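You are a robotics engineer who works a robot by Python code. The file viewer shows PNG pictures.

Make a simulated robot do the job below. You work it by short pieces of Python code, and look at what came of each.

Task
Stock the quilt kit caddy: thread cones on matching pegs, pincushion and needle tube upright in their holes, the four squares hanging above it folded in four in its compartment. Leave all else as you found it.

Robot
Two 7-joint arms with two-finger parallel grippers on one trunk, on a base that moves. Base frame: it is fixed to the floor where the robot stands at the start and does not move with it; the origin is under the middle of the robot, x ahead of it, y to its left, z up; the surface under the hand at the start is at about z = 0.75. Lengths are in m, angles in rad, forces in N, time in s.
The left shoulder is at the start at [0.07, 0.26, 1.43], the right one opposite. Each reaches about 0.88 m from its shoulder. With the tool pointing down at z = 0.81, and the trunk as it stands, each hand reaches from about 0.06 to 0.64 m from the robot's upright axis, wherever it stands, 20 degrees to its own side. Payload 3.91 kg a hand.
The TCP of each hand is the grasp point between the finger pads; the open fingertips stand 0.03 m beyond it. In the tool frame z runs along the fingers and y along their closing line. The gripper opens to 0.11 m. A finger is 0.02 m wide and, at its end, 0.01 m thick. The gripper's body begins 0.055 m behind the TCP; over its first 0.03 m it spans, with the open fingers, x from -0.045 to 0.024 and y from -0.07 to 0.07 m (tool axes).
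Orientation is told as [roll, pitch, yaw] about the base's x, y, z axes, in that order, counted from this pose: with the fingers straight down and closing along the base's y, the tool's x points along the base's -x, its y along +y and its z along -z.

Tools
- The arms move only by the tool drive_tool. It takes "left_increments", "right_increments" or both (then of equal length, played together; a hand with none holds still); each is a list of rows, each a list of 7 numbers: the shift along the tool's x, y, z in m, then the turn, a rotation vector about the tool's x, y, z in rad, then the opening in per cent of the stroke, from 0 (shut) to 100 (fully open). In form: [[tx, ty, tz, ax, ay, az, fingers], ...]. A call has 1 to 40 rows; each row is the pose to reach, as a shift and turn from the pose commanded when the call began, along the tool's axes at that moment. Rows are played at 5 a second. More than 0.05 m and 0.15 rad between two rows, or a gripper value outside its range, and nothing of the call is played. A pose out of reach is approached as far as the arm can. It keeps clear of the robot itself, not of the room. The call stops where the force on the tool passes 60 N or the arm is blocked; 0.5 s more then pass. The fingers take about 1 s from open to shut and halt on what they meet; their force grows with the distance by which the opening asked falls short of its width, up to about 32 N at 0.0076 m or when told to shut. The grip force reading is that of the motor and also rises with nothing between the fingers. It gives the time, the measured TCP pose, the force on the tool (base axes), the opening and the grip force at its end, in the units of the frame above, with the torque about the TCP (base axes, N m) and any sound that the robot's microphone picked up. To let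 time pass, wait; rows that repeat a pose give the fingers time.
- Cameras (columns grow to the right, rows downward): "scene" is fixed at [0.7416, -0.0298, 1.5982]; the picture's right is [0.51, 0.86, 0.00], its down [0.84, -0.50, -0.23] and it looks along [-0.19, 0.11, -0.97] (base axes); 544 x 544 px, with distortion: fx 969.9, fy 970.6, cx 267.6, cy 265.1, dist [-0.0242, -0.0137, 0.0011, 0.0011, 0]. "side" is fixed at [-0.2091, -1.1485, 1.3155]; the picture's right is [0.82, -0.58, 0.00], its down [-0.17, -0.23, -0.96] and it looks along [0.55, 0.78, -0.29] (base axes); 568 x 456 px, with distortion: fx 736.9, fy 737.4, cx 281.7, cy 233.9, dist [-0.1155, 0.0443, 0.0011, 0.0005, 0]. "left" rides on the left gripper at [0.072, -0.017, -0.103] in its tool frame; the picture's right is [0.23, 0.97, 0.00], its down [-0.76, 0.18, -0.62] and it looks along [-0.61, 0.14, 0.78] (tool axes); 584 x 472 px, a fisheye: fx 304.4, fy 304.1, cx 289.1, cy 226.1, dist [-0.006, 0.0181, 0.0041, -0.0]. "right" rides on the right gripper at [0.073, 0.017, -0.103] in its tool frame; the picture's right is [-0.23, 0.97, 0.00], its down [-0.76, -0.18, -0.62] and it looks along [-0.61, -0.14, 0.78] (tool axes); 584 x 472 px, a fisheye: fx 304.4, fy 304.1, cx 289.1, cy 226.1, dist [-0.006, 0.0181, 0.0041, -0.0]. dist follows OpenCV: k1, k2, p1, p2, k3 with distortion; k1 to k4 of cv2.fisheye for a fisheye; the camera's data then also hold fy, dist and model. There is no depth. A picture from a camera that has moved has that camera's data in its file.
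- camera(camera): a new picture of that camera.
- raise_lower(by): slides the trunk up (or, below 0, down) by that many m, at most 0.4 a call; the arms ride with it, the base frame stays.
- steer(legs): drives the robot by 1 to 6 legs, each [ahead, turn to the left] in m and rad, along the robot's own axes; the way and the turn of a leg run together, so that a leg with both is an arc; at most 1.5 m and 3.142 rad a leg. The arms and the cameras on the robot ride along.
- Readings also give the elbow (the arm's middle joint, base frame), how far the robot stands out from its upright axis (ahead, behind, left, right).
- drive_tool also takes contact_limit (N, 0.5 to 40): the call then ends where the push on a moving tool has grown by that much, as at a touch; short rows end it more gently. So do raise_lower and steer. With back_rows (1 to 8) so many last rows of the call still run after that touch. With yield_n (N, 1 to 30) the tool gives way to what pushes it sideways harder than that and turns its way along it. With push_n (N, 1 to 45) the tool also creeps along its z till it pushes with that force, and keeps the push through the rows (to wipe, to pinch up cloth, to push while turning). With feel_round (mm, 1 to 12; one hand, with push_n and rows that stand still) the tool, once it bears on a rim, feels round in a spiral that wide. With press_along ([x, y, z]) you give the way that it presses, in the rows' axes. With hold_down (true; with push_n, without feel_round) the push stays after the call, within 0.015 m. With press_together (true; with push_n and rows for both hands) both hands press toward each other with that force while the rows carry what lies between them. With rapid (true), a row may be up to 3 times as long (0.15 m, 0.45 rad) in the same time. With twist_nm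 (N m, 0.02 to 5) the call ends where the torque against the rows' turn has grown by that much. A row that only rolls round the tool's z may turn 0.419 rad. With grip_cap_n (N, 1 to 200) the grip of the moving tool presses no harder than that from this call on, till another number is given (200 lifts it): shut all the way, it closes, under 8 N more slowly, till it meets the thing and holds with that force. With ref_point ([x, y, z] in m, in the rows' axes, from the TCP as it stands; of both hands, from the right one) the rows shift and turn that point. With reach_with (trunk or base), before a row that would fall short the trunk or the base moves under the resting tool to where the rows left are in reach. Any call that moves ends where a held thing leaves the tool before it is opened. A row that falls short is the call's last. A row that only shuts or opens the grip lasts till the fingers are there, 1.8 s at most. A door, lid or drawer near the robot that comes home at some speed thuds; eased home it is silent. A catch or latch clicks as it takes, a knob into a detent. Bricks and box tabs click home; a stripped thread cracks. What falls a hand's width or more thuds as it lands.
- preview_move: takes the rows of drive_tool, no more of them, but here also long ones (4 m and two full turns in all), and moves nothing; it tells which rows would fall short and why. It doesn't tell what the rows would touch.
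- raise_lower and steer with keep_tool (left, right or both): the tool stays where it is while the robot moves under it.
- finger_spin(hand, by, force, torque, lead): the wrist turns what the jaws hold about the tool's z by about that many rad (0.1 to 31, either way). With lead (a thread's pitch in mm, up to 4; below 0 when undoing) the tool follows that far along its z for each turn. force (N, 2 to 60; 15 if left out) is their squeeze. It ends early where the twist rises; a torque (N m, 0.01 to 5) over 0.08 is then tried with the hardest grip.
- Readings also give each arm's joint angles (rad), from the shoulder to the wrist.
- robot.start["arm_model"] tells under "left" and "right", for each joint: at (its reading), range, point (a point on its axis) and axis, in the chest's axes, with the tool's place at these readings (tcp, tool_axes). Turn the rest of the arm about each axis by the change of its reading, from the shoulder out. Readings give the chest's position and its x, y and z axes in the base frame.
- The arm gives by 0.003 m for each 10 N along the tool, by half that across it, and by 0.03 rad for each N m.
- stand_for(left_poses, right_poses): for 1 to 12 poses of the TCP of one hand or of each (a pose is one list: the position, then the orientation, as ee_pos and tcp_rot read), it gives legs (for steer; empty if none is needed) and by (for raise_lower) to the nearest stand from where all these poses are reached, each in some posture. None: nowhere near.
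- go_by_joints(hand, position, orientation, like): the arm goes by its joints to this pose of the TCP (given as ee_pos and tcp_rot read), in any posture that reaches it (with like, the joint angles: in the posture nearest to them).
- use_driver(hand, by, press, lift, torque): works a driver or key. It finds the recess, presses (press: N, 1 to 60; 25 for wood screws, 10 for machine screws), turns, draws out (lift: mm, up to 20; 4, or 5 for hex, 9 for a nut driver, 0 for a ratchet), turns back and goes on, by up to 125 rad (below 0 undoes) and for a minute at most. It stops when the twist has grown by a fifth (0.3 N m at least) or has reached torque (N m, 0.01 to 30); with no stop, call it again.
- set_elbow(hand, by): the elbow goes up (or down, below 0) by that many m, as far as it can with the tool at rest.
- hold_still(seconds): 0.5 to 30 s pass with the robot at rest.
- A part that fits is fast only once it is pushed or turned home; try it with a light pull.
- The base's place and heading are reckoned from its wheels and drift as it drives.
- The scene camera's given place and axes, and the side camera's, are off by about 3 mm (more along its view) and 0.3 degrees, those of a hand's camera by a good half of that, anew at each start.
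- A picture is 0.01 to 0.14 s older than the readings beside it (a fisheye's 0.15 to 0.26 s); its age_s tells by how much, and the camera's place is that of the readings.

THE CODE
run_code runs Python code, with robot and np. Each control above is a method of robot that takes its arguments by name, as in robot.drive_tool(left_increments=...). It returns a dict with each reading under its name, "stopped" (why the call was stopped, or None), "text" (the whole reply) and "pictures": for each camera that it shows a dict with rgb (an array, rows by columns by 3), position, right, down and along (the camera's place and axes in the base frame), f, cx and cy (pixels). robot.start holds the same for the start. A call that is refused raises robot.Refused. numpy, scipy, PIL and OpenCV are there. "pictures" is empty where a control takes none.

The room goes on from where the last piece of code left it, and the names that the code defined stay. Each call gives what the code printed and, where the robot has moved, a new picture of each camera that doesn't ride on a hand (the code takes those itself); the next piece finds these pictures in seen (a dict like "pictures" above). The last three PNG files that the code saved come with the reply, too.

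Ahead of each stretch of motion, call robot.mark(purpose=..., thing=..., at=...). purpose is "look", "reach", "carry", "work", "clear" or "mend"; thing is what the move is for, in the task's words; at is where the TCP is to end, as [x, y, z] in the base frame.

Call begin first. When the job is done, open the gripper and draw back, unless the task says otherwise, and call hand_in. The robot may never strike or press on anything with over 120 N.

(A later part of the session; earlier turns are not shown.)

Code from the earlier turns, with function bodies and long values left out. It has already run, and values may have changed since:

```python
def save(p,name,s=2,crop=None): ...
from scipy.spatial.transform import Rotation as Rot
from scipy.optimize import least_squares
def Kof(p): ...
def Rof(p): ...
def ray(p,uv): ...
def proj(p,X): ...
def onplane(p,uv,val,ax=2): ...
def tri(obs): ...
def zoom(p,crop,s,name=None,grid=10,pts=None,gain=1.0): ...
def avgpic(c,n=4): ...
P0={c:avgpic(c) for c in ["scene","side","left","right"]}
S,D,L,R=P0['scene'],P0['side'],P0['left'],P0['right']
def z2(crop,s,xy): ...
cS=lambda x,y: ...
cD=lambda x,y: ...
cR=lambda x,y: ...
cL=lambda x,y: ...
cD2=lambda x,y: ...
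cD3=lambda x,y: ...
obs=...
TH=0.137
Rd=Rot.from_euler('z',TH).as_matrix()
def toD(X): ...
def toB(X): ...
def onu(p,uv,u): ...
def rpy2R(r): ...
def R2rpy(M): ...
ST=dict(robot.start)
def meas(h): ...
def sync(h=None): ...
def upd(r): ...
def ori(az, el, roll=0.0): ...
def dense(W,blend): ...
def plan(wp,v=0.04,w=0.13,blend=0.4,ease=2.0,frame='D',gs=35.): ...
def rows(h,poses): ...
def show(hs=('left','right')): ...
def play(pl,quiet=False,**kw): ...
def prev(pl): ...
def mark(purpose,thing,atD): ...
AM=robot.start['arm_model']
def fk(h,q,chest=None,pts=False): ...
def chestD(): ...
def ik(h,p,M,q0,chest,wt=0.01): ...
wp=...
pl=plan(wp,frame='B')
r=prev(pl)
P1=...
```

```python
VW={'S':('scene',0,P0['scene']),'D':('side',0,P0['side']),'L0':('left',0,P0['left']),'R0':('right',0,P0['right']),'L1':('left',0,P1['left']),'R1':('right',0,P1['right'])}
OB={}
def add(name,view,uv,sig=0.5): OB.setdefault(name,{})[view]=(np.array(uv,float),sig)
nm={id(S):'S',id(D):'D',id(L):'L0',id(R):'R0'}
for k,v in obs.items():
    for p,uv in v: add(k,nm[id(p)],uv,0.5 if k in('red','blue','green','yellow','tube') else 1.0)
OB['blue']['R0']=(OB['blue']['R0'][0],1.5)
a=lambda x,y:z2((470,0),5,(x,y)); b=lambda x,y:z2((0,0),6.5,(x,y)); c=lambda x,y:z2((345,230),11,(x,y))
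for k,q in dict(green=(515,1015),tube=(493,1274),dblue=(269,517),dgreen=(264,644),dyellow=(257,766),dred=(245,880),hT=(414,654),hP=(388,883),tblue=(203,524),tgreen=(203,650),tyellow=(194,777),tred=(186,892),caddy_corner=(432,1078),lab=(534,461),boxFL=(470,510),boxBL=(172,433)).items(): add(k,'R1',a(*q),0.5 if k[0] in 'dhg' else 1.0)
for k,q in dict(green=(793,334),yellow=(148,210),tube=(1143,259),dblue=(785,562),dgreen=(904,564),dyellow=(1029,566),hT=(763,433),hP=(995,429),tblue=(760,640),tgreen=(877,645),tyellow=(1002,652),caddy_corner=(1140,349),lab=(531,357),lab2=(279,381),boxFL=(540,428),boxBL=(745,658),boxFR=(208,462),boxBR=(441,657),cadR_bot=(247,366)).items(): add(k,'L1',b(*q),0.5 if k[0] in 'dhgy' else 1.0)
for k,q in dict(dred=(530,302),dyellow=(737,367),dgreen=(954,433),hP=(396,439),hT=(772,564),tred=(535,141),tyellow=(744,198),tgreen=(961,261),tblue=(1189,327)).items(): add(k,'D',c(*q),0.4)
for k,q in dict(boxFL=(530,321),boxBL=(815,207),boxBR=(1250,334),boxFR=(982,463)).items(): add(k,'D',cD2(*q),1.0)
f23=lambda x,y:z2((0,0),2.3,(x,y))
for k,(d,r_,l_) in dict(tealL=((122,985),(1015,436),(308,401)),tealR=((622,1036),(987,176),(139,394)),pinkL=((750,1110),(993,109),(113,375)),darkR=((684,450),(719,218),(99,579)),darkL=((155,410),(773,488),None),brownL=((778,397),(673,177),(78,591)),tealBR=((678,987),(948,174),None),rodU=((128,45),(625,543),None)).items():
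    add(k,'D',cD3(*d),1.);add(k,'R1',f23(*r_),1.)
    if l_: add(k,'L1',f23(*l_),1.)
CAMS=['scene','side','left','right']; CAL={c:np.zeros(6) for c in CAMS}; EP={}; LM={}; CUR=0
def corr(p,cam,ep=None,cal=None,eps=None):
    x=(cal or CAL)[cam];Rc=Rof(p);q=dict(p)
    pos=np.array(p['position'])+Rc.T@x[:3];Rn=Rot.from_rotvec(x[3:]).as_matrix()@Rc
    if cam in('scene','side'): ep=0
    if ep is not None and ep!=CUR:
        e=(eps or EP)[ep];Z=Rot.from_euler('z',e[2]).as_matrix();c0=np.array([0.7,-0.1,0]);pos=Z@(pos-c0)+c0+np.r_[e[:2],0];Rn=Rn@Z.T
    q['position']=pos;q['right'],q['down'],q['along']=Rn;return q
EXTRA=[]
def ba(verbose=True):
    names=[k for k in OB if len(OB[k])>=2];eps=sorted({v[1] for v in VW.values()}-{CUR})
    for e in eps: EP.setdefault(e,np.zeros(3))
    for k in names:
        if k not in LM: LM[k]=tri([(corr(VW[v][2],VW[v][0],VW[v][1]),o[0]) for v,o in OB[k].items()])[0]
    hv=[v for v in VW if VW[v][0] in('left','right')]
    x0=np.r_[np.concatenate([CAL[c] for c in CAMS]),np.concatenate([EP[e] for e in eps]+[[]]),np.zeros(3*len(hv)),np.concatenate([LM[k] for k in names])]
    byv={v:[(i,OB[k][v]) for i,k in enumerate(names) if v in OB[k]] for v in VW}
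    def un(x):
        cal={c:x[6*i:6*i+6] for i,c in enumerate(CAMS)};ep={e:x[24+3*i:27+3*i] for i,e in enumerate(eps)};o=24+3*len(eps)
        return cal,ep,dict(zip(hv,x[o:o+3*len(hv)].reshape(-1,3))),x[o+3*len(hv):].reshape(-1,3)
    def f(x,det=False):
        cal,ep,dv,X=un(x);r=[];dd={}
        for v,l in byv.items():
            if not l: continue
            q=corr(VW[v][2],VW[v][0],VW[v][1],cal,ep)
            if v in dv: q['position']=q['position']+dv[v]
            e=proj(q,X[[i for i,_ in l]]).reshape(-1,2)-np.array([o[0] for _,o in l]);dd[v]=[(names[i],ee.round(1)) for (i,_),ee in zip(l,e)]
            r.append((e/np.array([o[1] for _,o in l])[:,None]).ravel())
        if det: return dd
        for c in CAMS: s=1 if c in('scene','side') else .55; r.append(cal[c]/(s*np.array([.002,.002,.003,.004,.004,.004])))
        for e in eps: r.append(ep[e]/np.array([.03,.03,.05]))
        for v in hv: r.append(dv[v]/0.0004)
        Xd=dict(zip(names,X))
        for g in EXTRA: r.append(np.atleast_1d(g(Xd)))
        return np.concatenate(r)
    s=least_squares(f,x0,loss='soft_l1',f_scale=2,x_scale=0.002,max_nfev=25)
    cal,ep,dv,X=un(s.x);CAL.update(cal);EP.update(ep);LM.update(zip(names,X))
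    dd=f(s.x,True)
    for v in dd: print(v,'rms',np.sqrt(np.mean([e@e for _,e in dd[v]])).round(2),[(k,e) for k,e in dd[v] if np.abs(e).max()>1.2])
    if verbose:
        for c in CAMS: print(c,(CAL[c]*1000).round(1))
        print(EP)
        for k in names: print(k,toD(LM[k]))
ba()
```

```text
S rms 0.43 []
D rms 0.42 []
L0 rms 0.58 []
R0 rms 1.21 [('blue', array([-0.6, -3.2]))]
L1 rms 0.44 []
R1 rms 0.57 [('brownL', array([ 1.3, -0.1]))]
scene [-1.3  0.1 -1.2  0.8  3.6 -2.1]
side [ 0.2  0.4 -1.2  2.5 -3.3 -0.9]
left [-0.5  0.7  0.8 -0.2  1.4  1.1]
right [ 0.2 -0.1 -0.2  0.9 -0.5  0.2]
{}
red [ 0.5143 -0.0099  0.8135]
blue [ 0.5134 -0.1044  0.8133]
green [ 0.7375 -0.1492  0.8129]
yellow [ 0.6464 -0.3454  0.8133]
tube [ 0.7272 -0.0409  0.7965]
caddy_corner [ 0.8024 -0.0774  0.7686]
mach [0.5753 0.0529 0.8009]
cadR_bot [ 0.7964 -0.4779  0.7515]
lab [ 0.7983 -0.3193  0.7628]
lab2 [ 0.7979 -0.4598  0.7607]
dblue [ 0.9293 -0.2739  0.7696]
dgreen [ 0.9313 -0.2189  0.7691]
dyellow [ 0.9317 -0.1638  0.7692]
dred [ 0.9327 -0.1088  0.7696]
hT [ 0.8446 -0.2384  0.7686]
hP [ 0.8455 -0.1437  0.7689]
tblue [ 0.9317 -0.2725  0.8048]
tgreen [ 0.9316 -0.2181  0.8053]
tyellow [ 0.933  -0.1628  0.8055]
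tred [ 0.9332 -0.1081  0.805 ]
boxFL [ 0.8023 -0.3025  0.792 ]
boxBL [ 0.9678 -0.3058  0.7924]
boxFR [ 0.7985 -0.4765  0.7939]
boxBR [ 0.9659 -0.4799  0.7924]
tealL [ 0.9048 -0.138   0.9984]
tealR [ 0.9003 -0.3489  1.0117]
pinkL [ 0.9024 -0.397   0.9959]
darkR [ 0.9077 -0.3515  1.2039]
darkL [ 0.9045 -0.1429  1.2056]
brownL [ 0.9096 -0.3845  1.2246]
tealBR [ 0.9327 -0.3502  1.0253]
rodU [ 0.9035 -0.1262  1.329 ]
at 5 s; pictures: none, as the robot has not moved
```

```python
def simlegs(legs):
    x,y,t=ST['robot x, y, heading']
    for d,a in legs:
        if abs(a)<1e-6: x+=d*np.cos(t);y+=d*np.sin(t)
        else: r=d/a;x+=r*(np.sin(t+a)-np.sin(t));y-=r*(np.cos(t+a)-np.cos(t))
        t+=a;print(toD([x,y,0])[:2],t-TH)
legs=[[0.0,-1.34],[0.30,0.0],[0.102,1.478]]
simlegs(legs)
mark('reach','blue thread cone',(0.54,-0.105,1.11))
r=upd(robot.steer(legs=legs));sync();print(r['text']);show()
P2={c:avgpic(c,3) for c in ['left','right']}
zoom(P2['right'],(0,0,584,472),2.3,'b.png',grid=20,gain=1.2)
zoom(P2['left'],(0,0,584,472),2.3,'a.png',grid=20,gain=1.2)
```

```text
[0.0019 0.0029] -1.478
[ 0.0297 -0.2958] -1.478
[ 0.0984 -0.3585] 0.0
time_s: 18.9
left_ee_pos: [0.5653, -0.0378, 1.1103]
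left_tcp_rot: [0.004, -0.766, 0.099]
left_wrist_force: [0.1, 0.2, 0.2]
left_wrist_torque: [-0.03, 0.02, -0.02]
left_width: 0.0612
left_grip_force: 0.0
left_joint angles: [-0.087, -0.038, 0.038, 2.445, -0.063, -1.592, 0.01]
left_elbow: [0.196, -0.086, 1.05]
right_ee_pos: [0.7651, -0.5511, 1.2603]
right_tcp_rot: [-1.484, -0.005, 1.669]
right_wrist_force: [0.0, -0.2, -0.2]
right_wrist_torque: [0.05, -0.01, 0.02]
right_width: 0.0509
right_grip_force: 0.1
right_joint angles: [0.757, 0.798, -1.309, 2.217, 1.127, -0.981, -1.258]
right_elbow: [0.472, -0.82, 1.228]
trunk travel left (down, up): [-0.94, 0.0]
robot x, y, heading: [0.1499, -0.3415, 0.093]
stands out: [0.62, 0.28, 0.32, 0.58]
chest position: [0.1521, -0.3387, 1.4296]
chest axes: [[0.9954, 0.0957, 0.0], [-0.0957, 0.9954, 0.0002], [0.0, -0.0002, 1.0]]
stops so far: 1
stopped in leg 3: the robot was blocked (no touch is felt); the commanded pose is now the measured one
left tcpD [ 0.5548 -0.1146  1.1103] az/el [ -1.8 -46.1] err [0. 0. 0.] F [0.13 0.18 0.2 ] w 0.0612 gf 0.0 elb [ 0.182 -0.112  1.05 ] q [-0.09 -0.04  0.04  2.44 -0.06 -1.59  0.01]
right tcpD [ 0.6827 -0.6504  1.2603] az/el [-2.2 -5. ] err [0. 0. 0.] F [-0.03 -0.2  -0.2 ] w 0.0509 gf 0.1 elb [ 0.356 -0.877  1.228] q [ 0.76  0.8  -1.31  2.22  1.13 -0.98 -1.26]
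t 18.9 chest [ 0.1044 -0.3563  1.4296] stopped stopped in leg 3: the robot was blocked (no touch is felt); the commanded pose is now the measured one
at 19 s; pictures: scene, side, b.png, a.png
```

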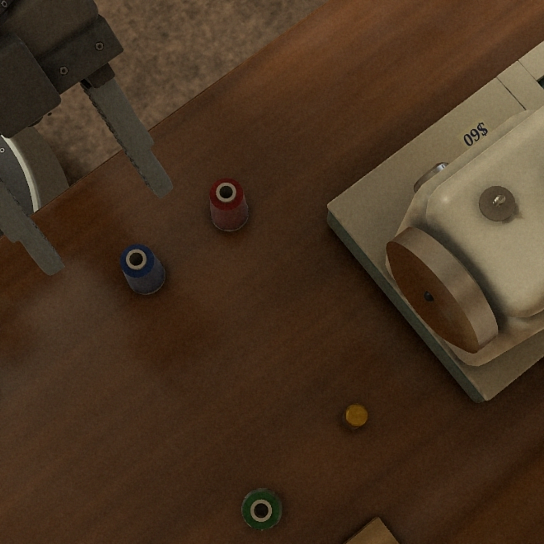

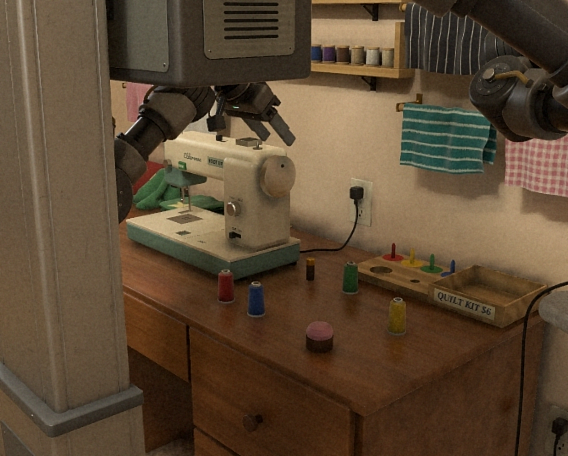

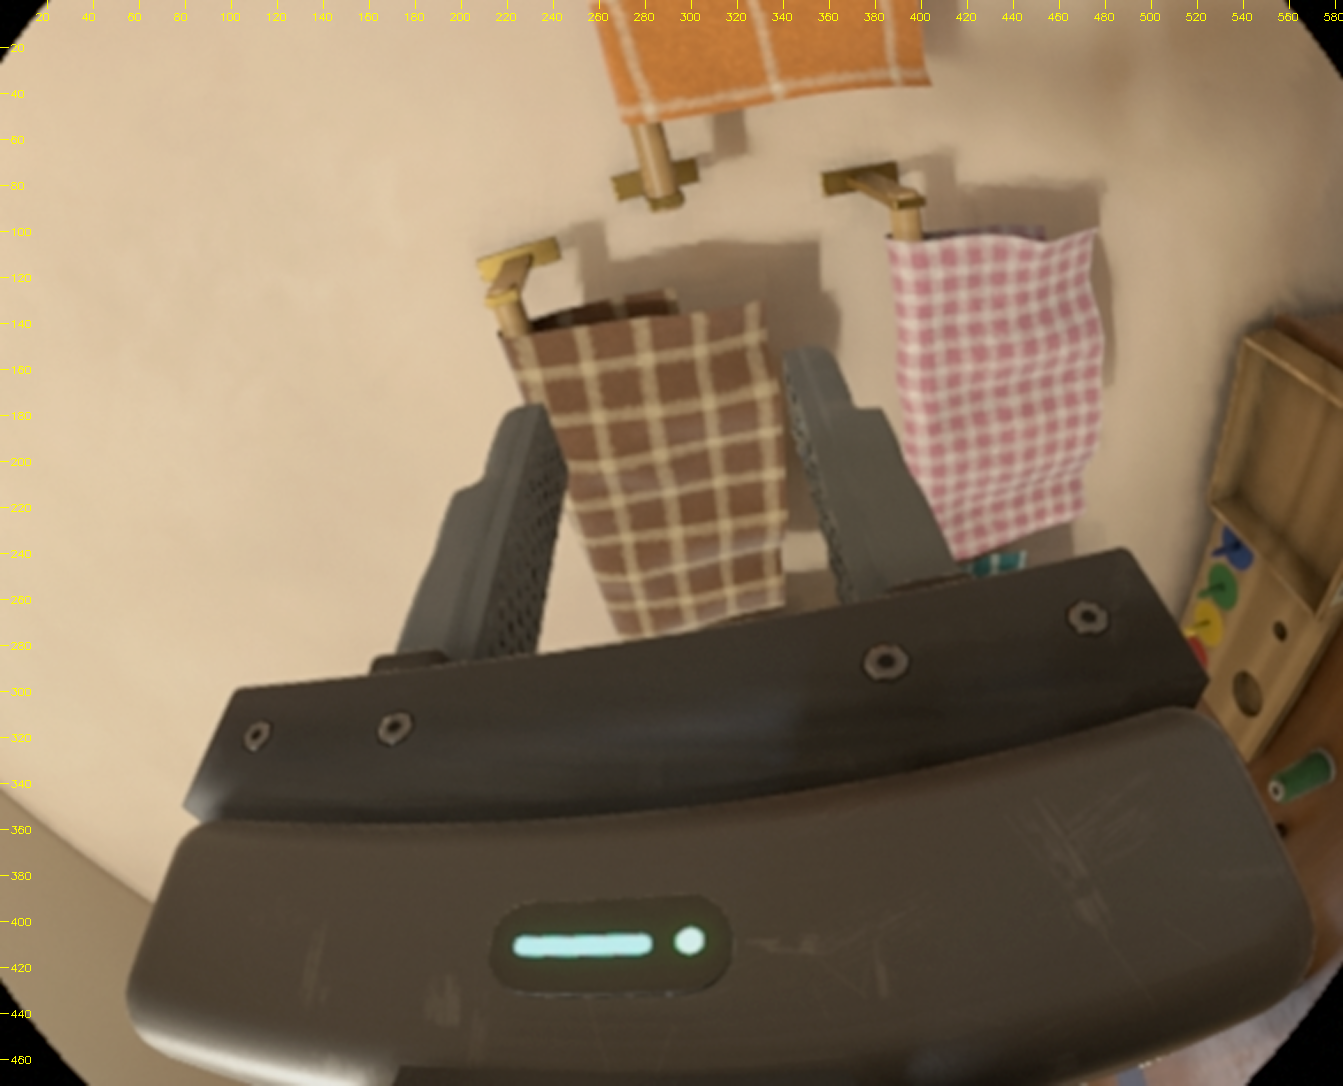

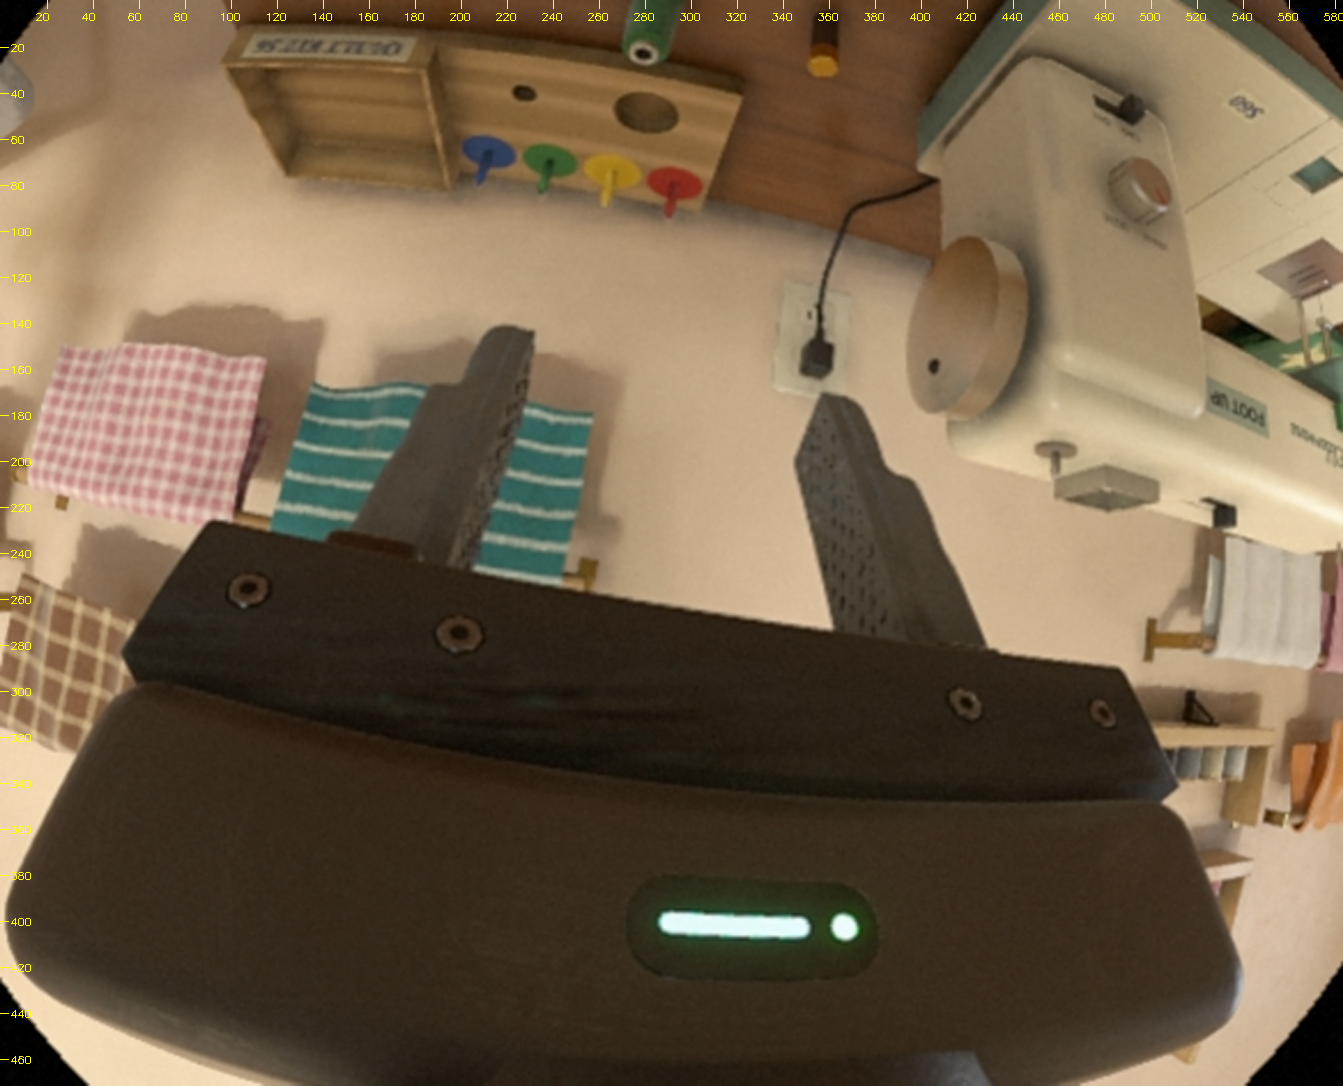

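```python
zoom(P2['left'],(90,0,380,110),4.7,'a.png',gain=1.2)
zoom(P2['right'],(500,120,584,380),5.2,'b.png',gain=1.2)
P2['scene']=avgpic('scene',3)
zoom(P2['scene'],(0,0,280,300),4.5,'c.png',gain=1.5)
```

```text
at 19 s; pictures: a.png, b.png, c.png
```

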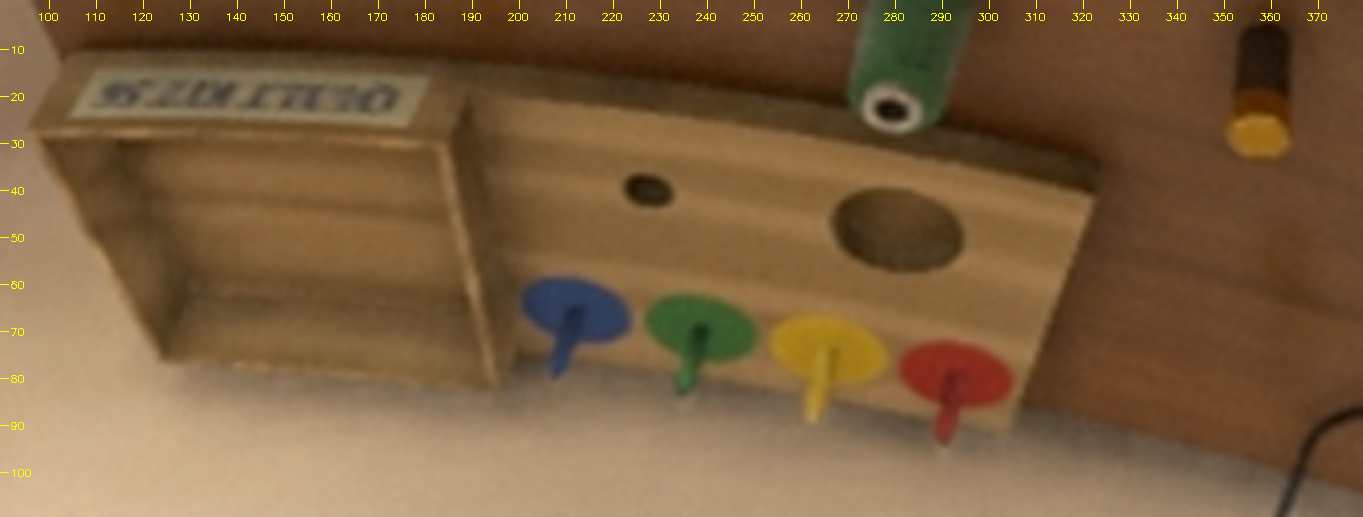

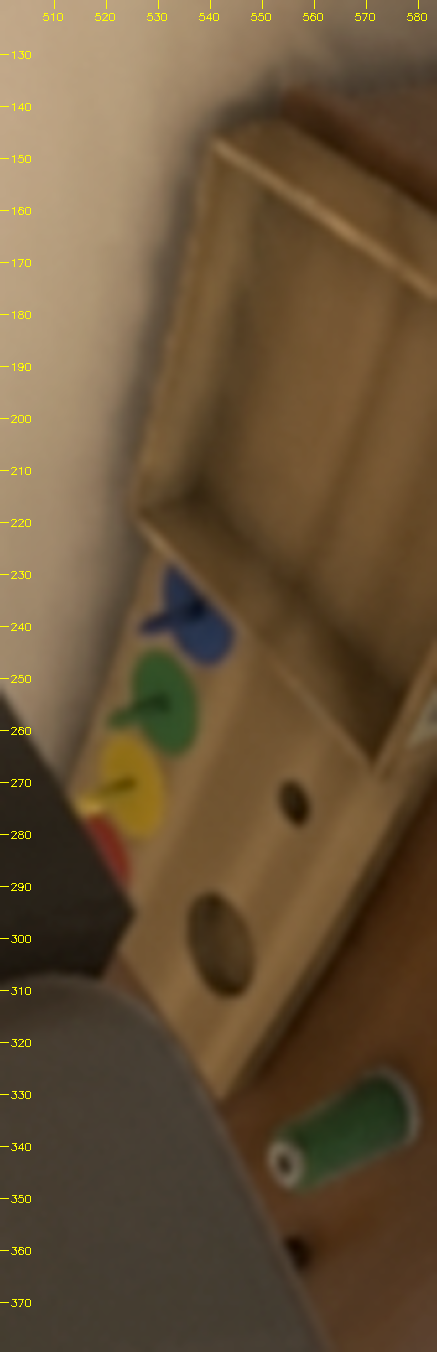

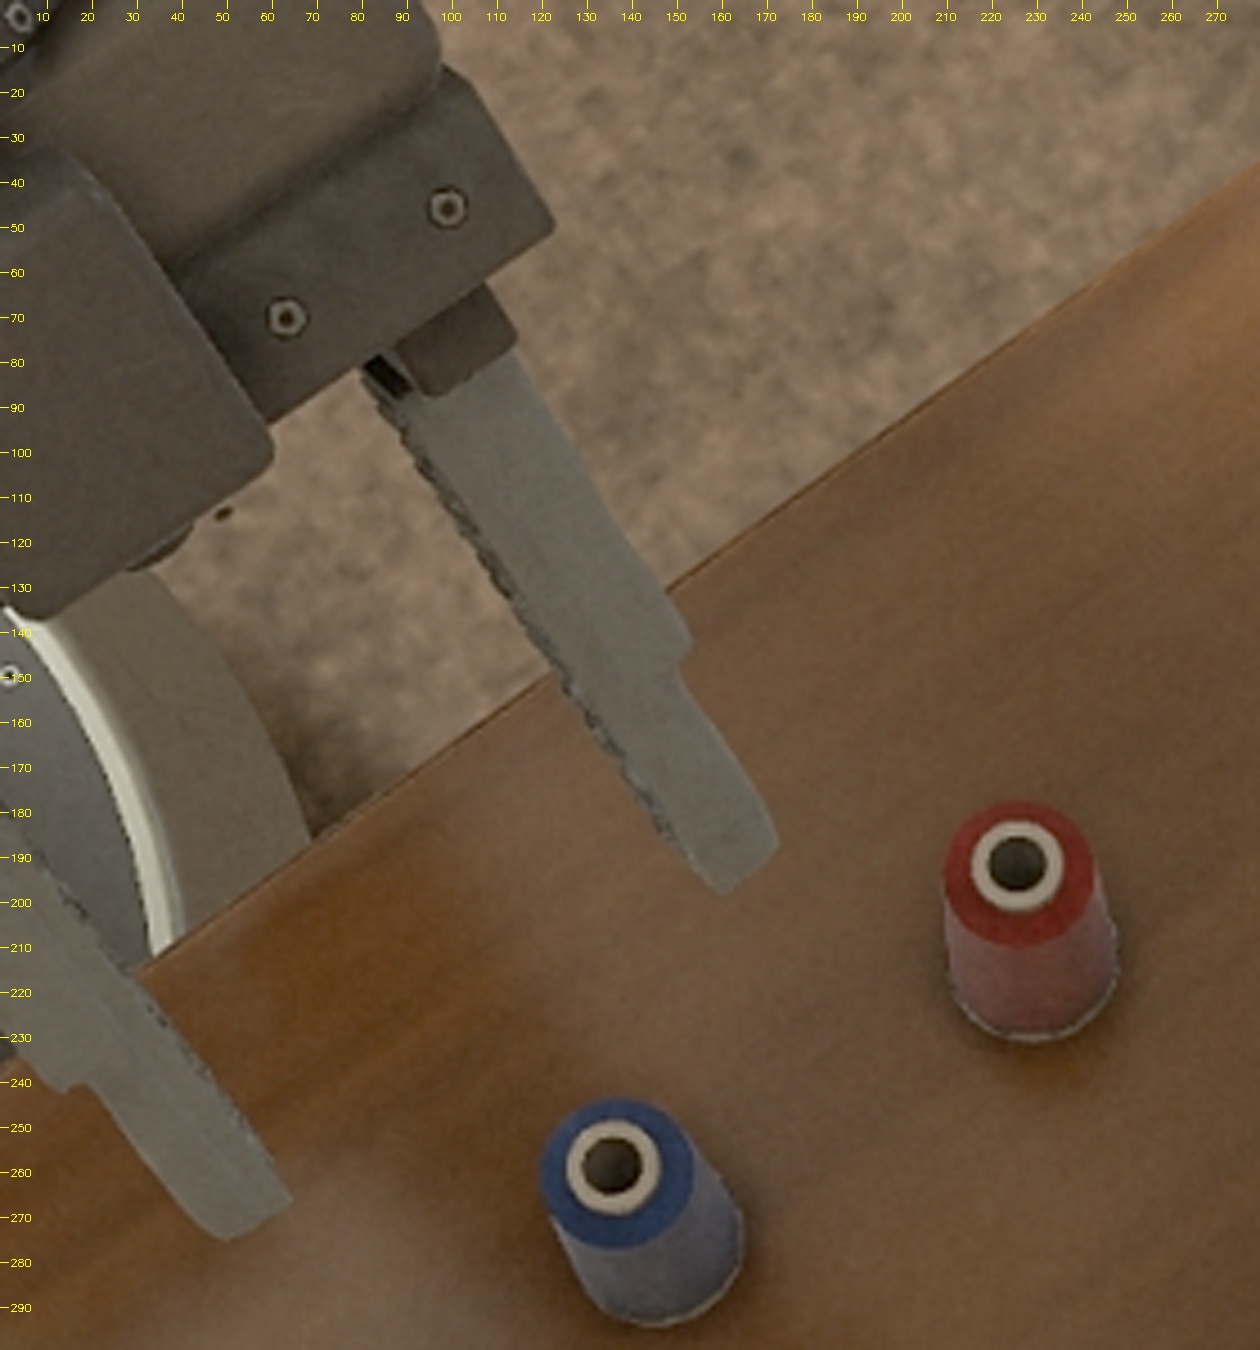

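```python
CUR=1
VW['L2']=('left',1,P2['left']);VW['R2']=('right',1,P2['right'])
a=lambda x,y:z2((90,0),4.7,(x,y)); b=lambda x,y:z2((500,120),5.2,(x,y))
for k,q in dict(green=(892,108),tube=(1259,136),dblue=(576,310),dgreen=(700,328),dyellow=(829,350),dred=(956,375),hT=(648,190),hP=(898,229),tblue=(554,378),tgreen=(683,396),tyellow=(812,423),tred=(943,445),caddy_corner=(1095,196),lab=(432,77),lab2=(94,69),boxFL=(450,136),boxBL=(500,390),boxFR=(32,128),boxBR=(159,360)).items(): add(k,'L2',a(*q),0.4 if k[0] in 'dhg' else 1.0)
for k,q in dict(green=(285,1164),dgreen=(165,702),dyellow=(132,785),hT=(294,803),hP=(221,945),tblue=(139,630),tgreen=(106,725),boxBL=(133,517),boxBR=(212,140)).items(): add(k,'R2',b(*q),0.5 if k[0] in 'dhg' else 1.0)
for k,q in dict(tealL=(593,412),tealR=(315,383),pinkL=(266,358),pinkR=(61,346),brownR=(23,574)).items(): add(k,'L2',f23(*q),1.)
for k,q in dict(pinkL=(1084,514),pinkR=(1099,229),brownR=(760,302),brownL=(783,605)).items(): add(k,'R2',f23(*q),1.)
ba()
Sc=corr(P0['scene'],'scene');Dc=corr(P0['side'],'side')
print('desk edge',toD(onplane(Sc,[cS(0,596),cS(800,10)],0.75)),'corner',toD(tri([(Dc,(366,407)),(corr(R,'right',0),(119.5,20))])[0]))
c=lambda x,y:z2((0,0),4.5,(x,y))
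bx=toD([*ST['robot x, y, heading'][:2],0]);print('base',bx)
for z in (0.1,0.2,0.3):
    X=toD(onplane(Sc,[c(160,580),c(240,690),c(312,835)],z));print(z,X,np.linalg.norm(X[:,:2]-bx[:2],axis=1))
print('knob',onu(Dc,(249,423),0.39))
```

```text
S rms 0.47 []
D rms 0.48 []
L0 rms 0.66 []
R0 rms 1.2 [('blue', array([-0.7, -3.2]))]
L1 rms 0.58 [('lab2', array([-1.5,  0.3]))]
R1 rms 0.56 [('brownL', array([1.4, 0.1]))]
L2 rms 0.46 []
R2 rms 0.46 []
scene [-1.3  0.1 -1.3  0.8  3.6 -2.2]
side [ 0.2  0.5 -0.3  2.4 -3.3 -0.9]
left [-0.3  0.9  0.4 -0.4  1.4  1. ]
right [ 0.2 -0.2 -0.3  1.  -0.4 -0.3]
{0: array([ 0.011 , -0.0002, -0.0051])}
red [ 0.526  -0.0109  0.8135]
blue [ 0.5247 -0.1054  0.8134]
green [ 0.7485 -0.1513  0.8128]
yellow [ 0.6562 -0.3469  0.8133]
tube [ 0.7388 -0.043   0.7966]
caddy_corner [ 0.8138 -0.0799  0.7688]
mach [0.5875 0.0516 0.8009]
cadR_bot [ 0.8054 -0.4801  0.7517]
lab [ 0.8085 -0.3215  0.7628]
lab2 [ 0.8068 -0.4624  0.7615]
dblue [ 0.9396 -0.2767  0.7697]
dgreen [ 0.9415 -0.222   0.7693]
dyellow [ 0.943  -0.1665  0.769 ]
dred [ 0.944  -0.1115  0.7693]
hT [ 0.855  -0.2409  0.7688]
hP [ 0.8565 -0.146   0.7685]
tblue [ 0.9413 -0.2759  0.8051]
tgreen [ 0.9421 -0.221   0.8053]
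tyellow [ 0.9439 -0.1658  0.8057]
tred [ 0.9444 -0.111   0.8051]
boxFL [ 0.8118 -0.3049  0.7917]
boxBL [ 0.9755 -0.309   0.7931]
boxFR [ 0.8082 -0.478   0.7933]
boxBR [ 0.973  -0.482   0.7932]
tealL [ 0.9161 -0.1404  0.9979]
tealR [ 0.9111 -0.3512  1.0108]
pinkL [ 0.9131 -0.3997  0.9953]
darkR [ 0.9174 -0.3544  1.2038]
darkL [ 0.9143 -0.1466  1.2056]
brownL [ 0.9179 -0.3872  1.2243]
tealBR [ 0.9422 -0.3532  1.0254]
rodU [ 0.9128 -0.1303  1.3286]
pinkR [ 0.9022 -0.6102  1.0087]
brownR [ 0.9129 -0.5993  1.2049]
desk edge [[ 0.414  -0.1878  0.75  ]
 [ 0.4172  0.1862  0.75  ]] corner [ 0.412  -0.4828  0.745 ]
base [ 0.1019 -0.3588  0.    ]
0.1 [[ 0.0482 -0.0756  0.1   ]
 [ 0.1012 -0.0777  0.1   ]
 [ 0.1623 -0.0898  0.1   ]] [0.2882 0.2811 0.2757]
0.2 [[ 0.0944 -0.0795  0.2   ]
 [ 0.1439 -0.0815  0.2   ]
 [ 0.2009 -0.0927  0.2   ]] [0.2793 0.2805 0.2839]
0.3 [[ 0.1406 -0.0834  0.3   ]
 [ 0.1866 -0.0852  0.3   ]
 [ 0.2395 -0.0957  0.3   ]] [0.2781 0.2864 0.2969]
knob [ 0.39   -0.2357  0.6177]
at 19 s; pictures: none, as the robot has not moved
```

```python
L2c=corr(P2['left'],'left');R0c=corr(R,'right',0)
X,e=tri([(L2c,(14.5,42)),(Dc,(539,308))]);print('board nose',toD(X),e)
for z in (0.80,0.84,0.88): print(z,toD(onplane(R0c,[(0,265),(55,275),(110,281)],z)),toD(onplane(Dc,[(567,288),(548,293),(539,305)],z)),toD(onplane(L2c,[(0,26),(14.5,42),(0,57)],z)))
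c,C=chestD()
for sz in (1.15,1.18):
  for nmx,(p,az,el) in dict(bluepeg=((0.941,-0.276,0.815),-13,-44),bluehi=((0.941,-0.276,0.86),-13,-44),redpeg=((0.944,-0.111,0.815),-3,-44),bluepick=((0.525,-0.105,0.80),-2,-44),mid=((0.65,-0.15,0.86),-5,-44),green=((0.7485,-0.151,0.80),-5,-44),yel=((0.656,-0.347,0.80),-20,-44),pin=((0.50,-0.295,0.785),-20,-44),hP=((0.856,-0.146,0.79),-5,-44)).items():
    q,e,PP=ik('left',np.array(p),ori(az,el),np.array(ST['left_joint angles']),(np.r_[c[:2],sz],C));print(sz,nmx,q.round(2),round(e,4),PP[3].round(3))
# sizes
def width(p,X,uv1,uv2): return np.linalg.norm(X-p['position'])*np.arccos(ray(p,uv1)@ray(p,uv2))
print('cone base',width(Sc,LM['green']-[0,0,.062],cS(604,1270),cS(705,1270)),'top',width(Sc,LM['red']-[0,0,.004],cS(524,486),cS(608,486)),'bore',width(Sc,LM['green'],cS(636,1276),cS(670,1276)))
print('tube cap',width(Sc,LM['tube'],cS(864,1038),cS(920,1038)))
print('hP',width(L2c,LM['hP'],a(832,222),a(964,236)),'hT',width(L2c,LM['hT'],a(623,187),a(674,193)))
Xp=tri([(Dc,cD(718,548)),(R0c,cR(252,66))])[0];print('pin',toD(Xp),width(R0c,Xp,cR(146,66),cR(358,66)),width(Dc,Xp,cD(638,620),cD(797,620)),'top',onu(Dc,cD(718,500),toD(Xp)[0]))
```

```text
board nose [ 0.7425 -0.5863  0.8549] [array([ 2.2, -8.3]), array([ 4.1, -7.5])]
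0.8 [[ 0.5932 -0.9768  0.8   ]
 [ 0.6635 -0.8293  0.8   ]
 [ 0.7121 -0.7123  0.8   ]] [[ 0.9695 -0.5261  0.8   ]
 [ 0.9169 -0.5122  0.8   ]
 [ 0.8477 -0.5296  0.8   ]] [[ 0.7747 -0.7031  0.8   ]
 [ 0.8288 -0.7048  0.8   ]
 [ 0.8776 -0.8008  0.8   ]]
0.84 [[ 0.5802 -0.8832  0.84  ]
 [ 0.6406 -0.7567  0.84  ]
 [ 0.6823 -0.6562  0.84  ]] [[ 0.8664 -0.5711  0.84  ]
 [ 0.8179 -0.5584  0.84  ]
 [ 0.7541 -0.5744  0.84  ]] [[ 0.7338 -0.6345  0.84  ]
 [ 0.7814 -0.636   0.84  ]
 [ 0.8245 -0.7205  0.84  ]]
0.88 [[ 0.5673 -0.7896  0.88  ]
 [ 0.6176 -0.6841  0.88  ]
 [ 0.6524 -0.6002  0.88  ]] [[ 0.7634 -0.6162  0.88  ]
 [ 0.7189 -0.6045  0.88  ]
 [ 0.6605 -0.6191  0.88  ]] [[ 0.6929 -0.5659  0.88  ]
 [ 0.7341 -0.5672  0.88  ]
 [ 0.7713 -0.6403  0.88  ]]
1.15 bluepeg [ 0.96 -0.16 -0.1   0.66  0.01 -0.82 -0.01] 0.0 [ 0.505 -0.176  0.961]
1.15 bluehi [ 0.96 -0.16 -0.1   0.79  0.01 -0.96 -0.01] 0.0 [ 0.506 -0.175  0.963]
1.15 redpeg [ 0.88  0.02  0.05  0.83 -0.04 -0.91 -0.02] 0.0 [ 0.497 -0.103  0.934]
1.15 bluepick [-0.25  0.11 -0.09  2.45  0.16 -1.39 -0.02] 0.0 [ 0.122 -0.06   0.778]
1.15 mid [ 0.19 -0.01 -0.05  2.22 -0.11 -1.6   0.11] 0.0 [ 0.285 -0.108  0.784]
1.15 green [ 0.32 -0.   -0.06  1.79 -0.01 -1.3   0.03] 0.0 [ 0.332 -0.109  0.8  ]
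1.15 yel [ 0.38  0.11 -0.8   1.9   0.26 -1.38  0.29] 0.0 [ 0.345 -0.085  0.806]
1.15 pin [ 0.19  0.28 -0.68  2.34 -1.13 -1.58  1.61] 0.0 [ 0.282 -0.019  0.792]
1.15 hP [ 0.58 -0.02 -0.    1.32 -0.03 -1.1  -0.01] 0.0 [ 0.417 -0.116  0.851]
1.18 bluepeg [ 0.98 -0.16 -0.09  0.52  0.01 -0.71 -0.02] 0.0 [ 0.509 -0.176  0.997]
1.18 bluehi [ 0.96 -0.16 -0.1   0.71  0.01 -0.87 -0.01] 0.0 [ 0.505 -0.175  0.99 ]
1.18 redpeg [ 0.88  0.02  0.05  0.73 -0.04 -0.81 -0.03] 0.0 [ 0.497 -0.102  0.964]
1.18 bluepick [-0.3   0.13 -0.04  2.38 -0.05 -1.27  0.19] 0.0 [ 0.106 -0.049  0.812]
1.18 mid [ 0.13  0.04 -0.09  2.17 -0.08 -1.5   0.14] 0.0 [ 0.266 -0.092  0.809]
1.18 green [ 0.29 -0.01 -0.06  1.73  0.01 -1.22  0.01] 0.0 [ 0.321 -0.11   0.826]
1.18 yel [ 0.29  0.05 -0.75  1.83  0.42 -1.27  0.05] 0.0 [ 0.315 -0.108  0.824]
1.18 pin [-0.36 -0.4  -0.4   2.26  0.71 -1.08 -1.04] 0.0 [ 0.082 -0.254  0.849]
1.18 hP [ 0.56 -0.02 -0.    1.25 -0.02 -1.01 -0.01] 0.0 [ 0.412 -0.116  0.877]
cone base 0.03433390526582259 top 0.028570800306018336 bore 0.01070915465706607
tube cap 0.018298174485247072
hP 0.04925943621192011 hT 0.019330359806609358
pin [ 0.5047 -0.2952  0.7803] 0.04845591452502342 0.04622860849397709 top [ 0.5047 -0.2942  0.7952]
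at 19 s; pictures: none, as the robot has not moved
```

```python
mark('reach','blue thread cone',(0.555,-0.115,0.86))
r=upd(robot.raise_lower(by=-0.25));sync();show()
P3={c:avgpic(c,3) for c in ['left','right']}
zoom(P3['right'],(0,0,584,472),2.3,'b.png',grid=20,gain=1.2)
zoom(P3['left'],(0,0,584,300),2.3,'a.png',grid=20,gain=1.2)
```

```text
left tcpD [ 0.5547 -0.1146  0.8609] az/el [ -1.8 -46.1] err [0. 0. 0.] F [0.64 0.22 0.3 ] w 0.0612 gf 0.0 elb [ 0.183 -0.112  0.8  ] q [-0.09 -0.04  0.04  2.45 -0.06 -1.59  0.01]
right tcpD [ 0.6825 -0.6502  1.0109] az/el [-2.2 -5. ] err [0. 0. 0.] F [-0.18  0.13 -0.2 ] w 0.0509 gf 0.0 elb [ 0.356 -0.877  0.978] q [ 0.76  0.8  -1.31  2.22  1.13 -0.98 -1.26]
t 22.5 chest [ 0.1043 -0.356   1.1793] stopped None
at 22 s; pictures: scene, side, b.png, a.png
```

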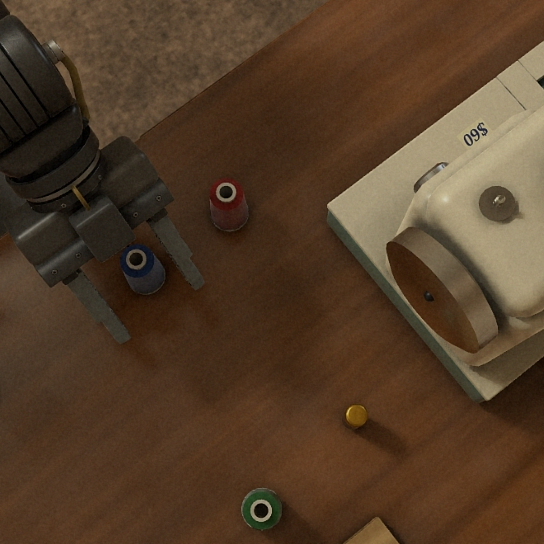

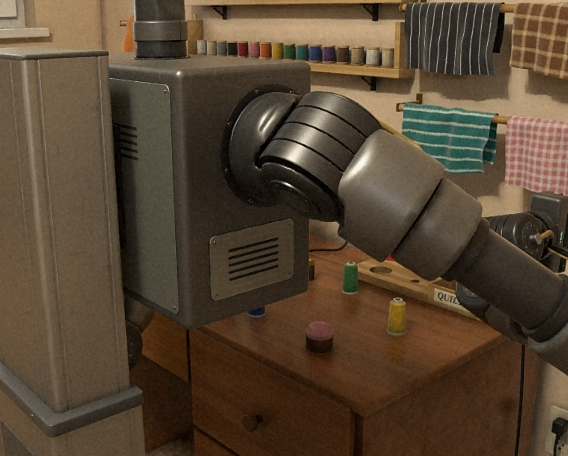

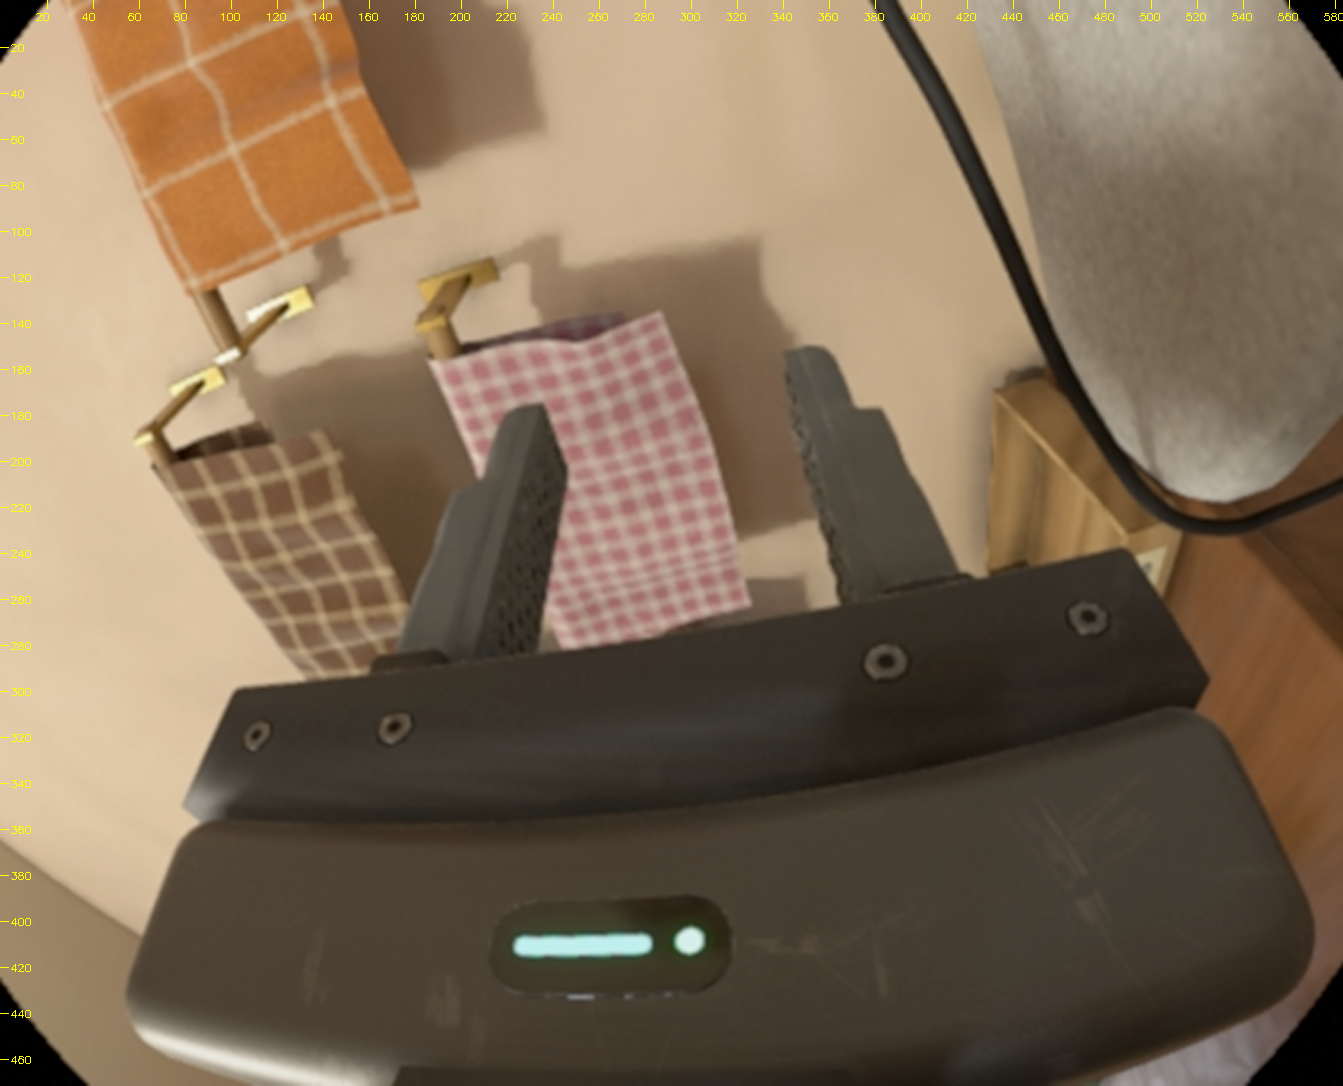

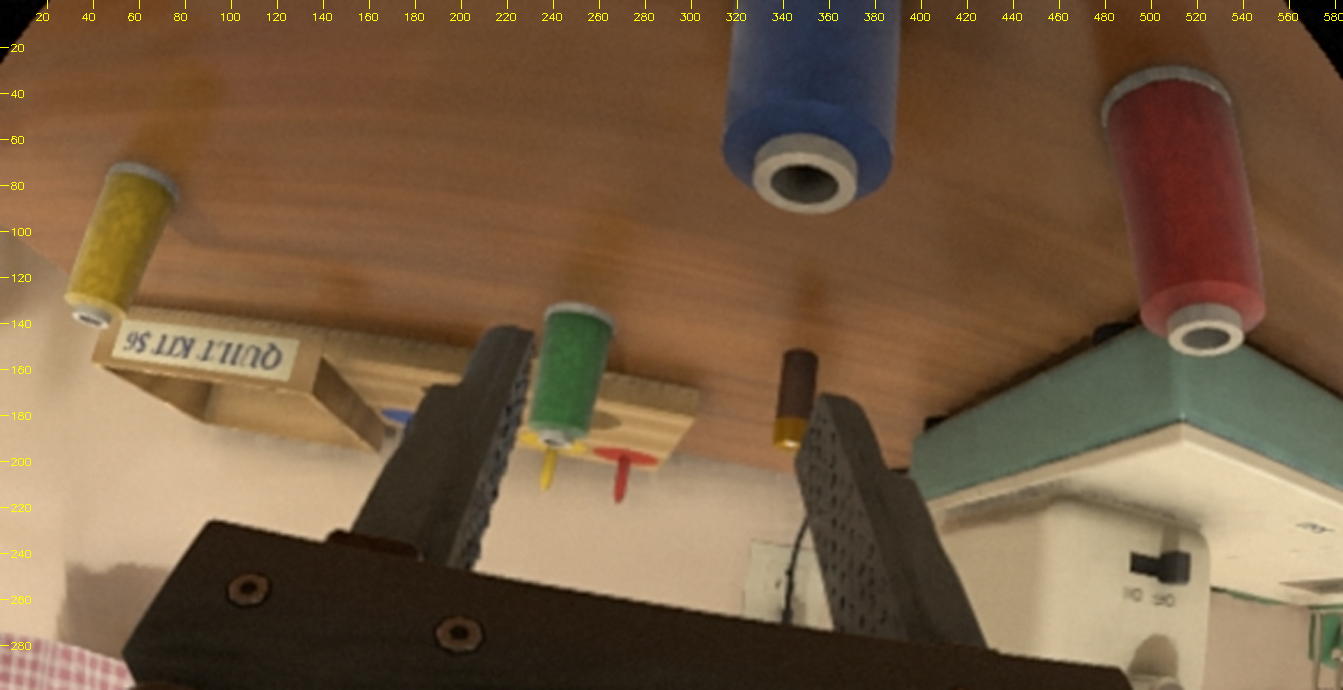

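```python
VW['L3']=('left',1,P3['left'])
for k,q in dict(blue=(804,181),red=(1207,338),yellow=(91,319),green=(555,440),tred=(619,502),tyellow=(546,490),mach=(1184,422),lab2=(126,318),lab=(299,340)).items(): add(k,'L3',f23(*q),0.6 if k in('blue','red','green','yellow') else 1.0)
ba(False)
for k in ['blue','red','green','yellow','tblue']: print(k,toD(LM[k]))
def G2T(G,M,d=0.012): return np.array(G)-d*M[:,2]
Mb=ori(-4,-44); b0=toD(LM['blue']); T=G2T([b0[0],b0[1],0.799],Mb)
pl=plan({'left':[(T+[0.012,0,0.025],Mb,52),(T,Mb,45)]},v=0.025);r=prev(pl)
if 'every row' in r['text']:
    mark('reach','blue thread cone',T);play(pl)
    p=avgpic('left',2);zoom(p,(0,0,584,300),2.3,'a.png',grid=20,gain=1.2,pts=proj(corr(p,'left'),[LM['blue'],LM['blue']-[0,0,.063]]))
```

```text
S rms 0.43 []
D rms 0.48 []
L0 rms 0.66 []
R0 rms 1.4 [('blue', array([-0.6, -3.7]))]
L1 rms 0.54 []
R1 rms 0.56 [('brownL', array([ 1.4, -0. ]))]
L2 rms 0.5 []
R2 rms 0.44 []
L3 rms 0.41 []
blue [ 0.5247 -0.104   0.8132]
red [ 0.5262 -0.0093  0.8136]
green [ 0.7488 -0.1507  0.8124]
yellow [ 0.6563 -0.3458  0.813 ]
tblue [ 0.9416 -0.2754  0.8046]
5 rows: every row is in reach
>> left joints allow a turn about the tool's z of: [4.712, -3.84] | stops so far: 1
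left tcpD [ 0.5159 -0.1032  0.8068] az/el [ -4.1 -43.9] err [-0.1  0.2 -0.5] F [0.34 0.26 0.3 ] w 0.0513 gf 0.0 elb [0.188 0.067 0.838] q [-0.08  0.51 -0.75  2.44  1.24 -1.26 -0.41]
t 24.2 chest [ 0.1045 -0.3562  1.1789] stopped None
at 24 s; pictures: scene, side, a.png
```

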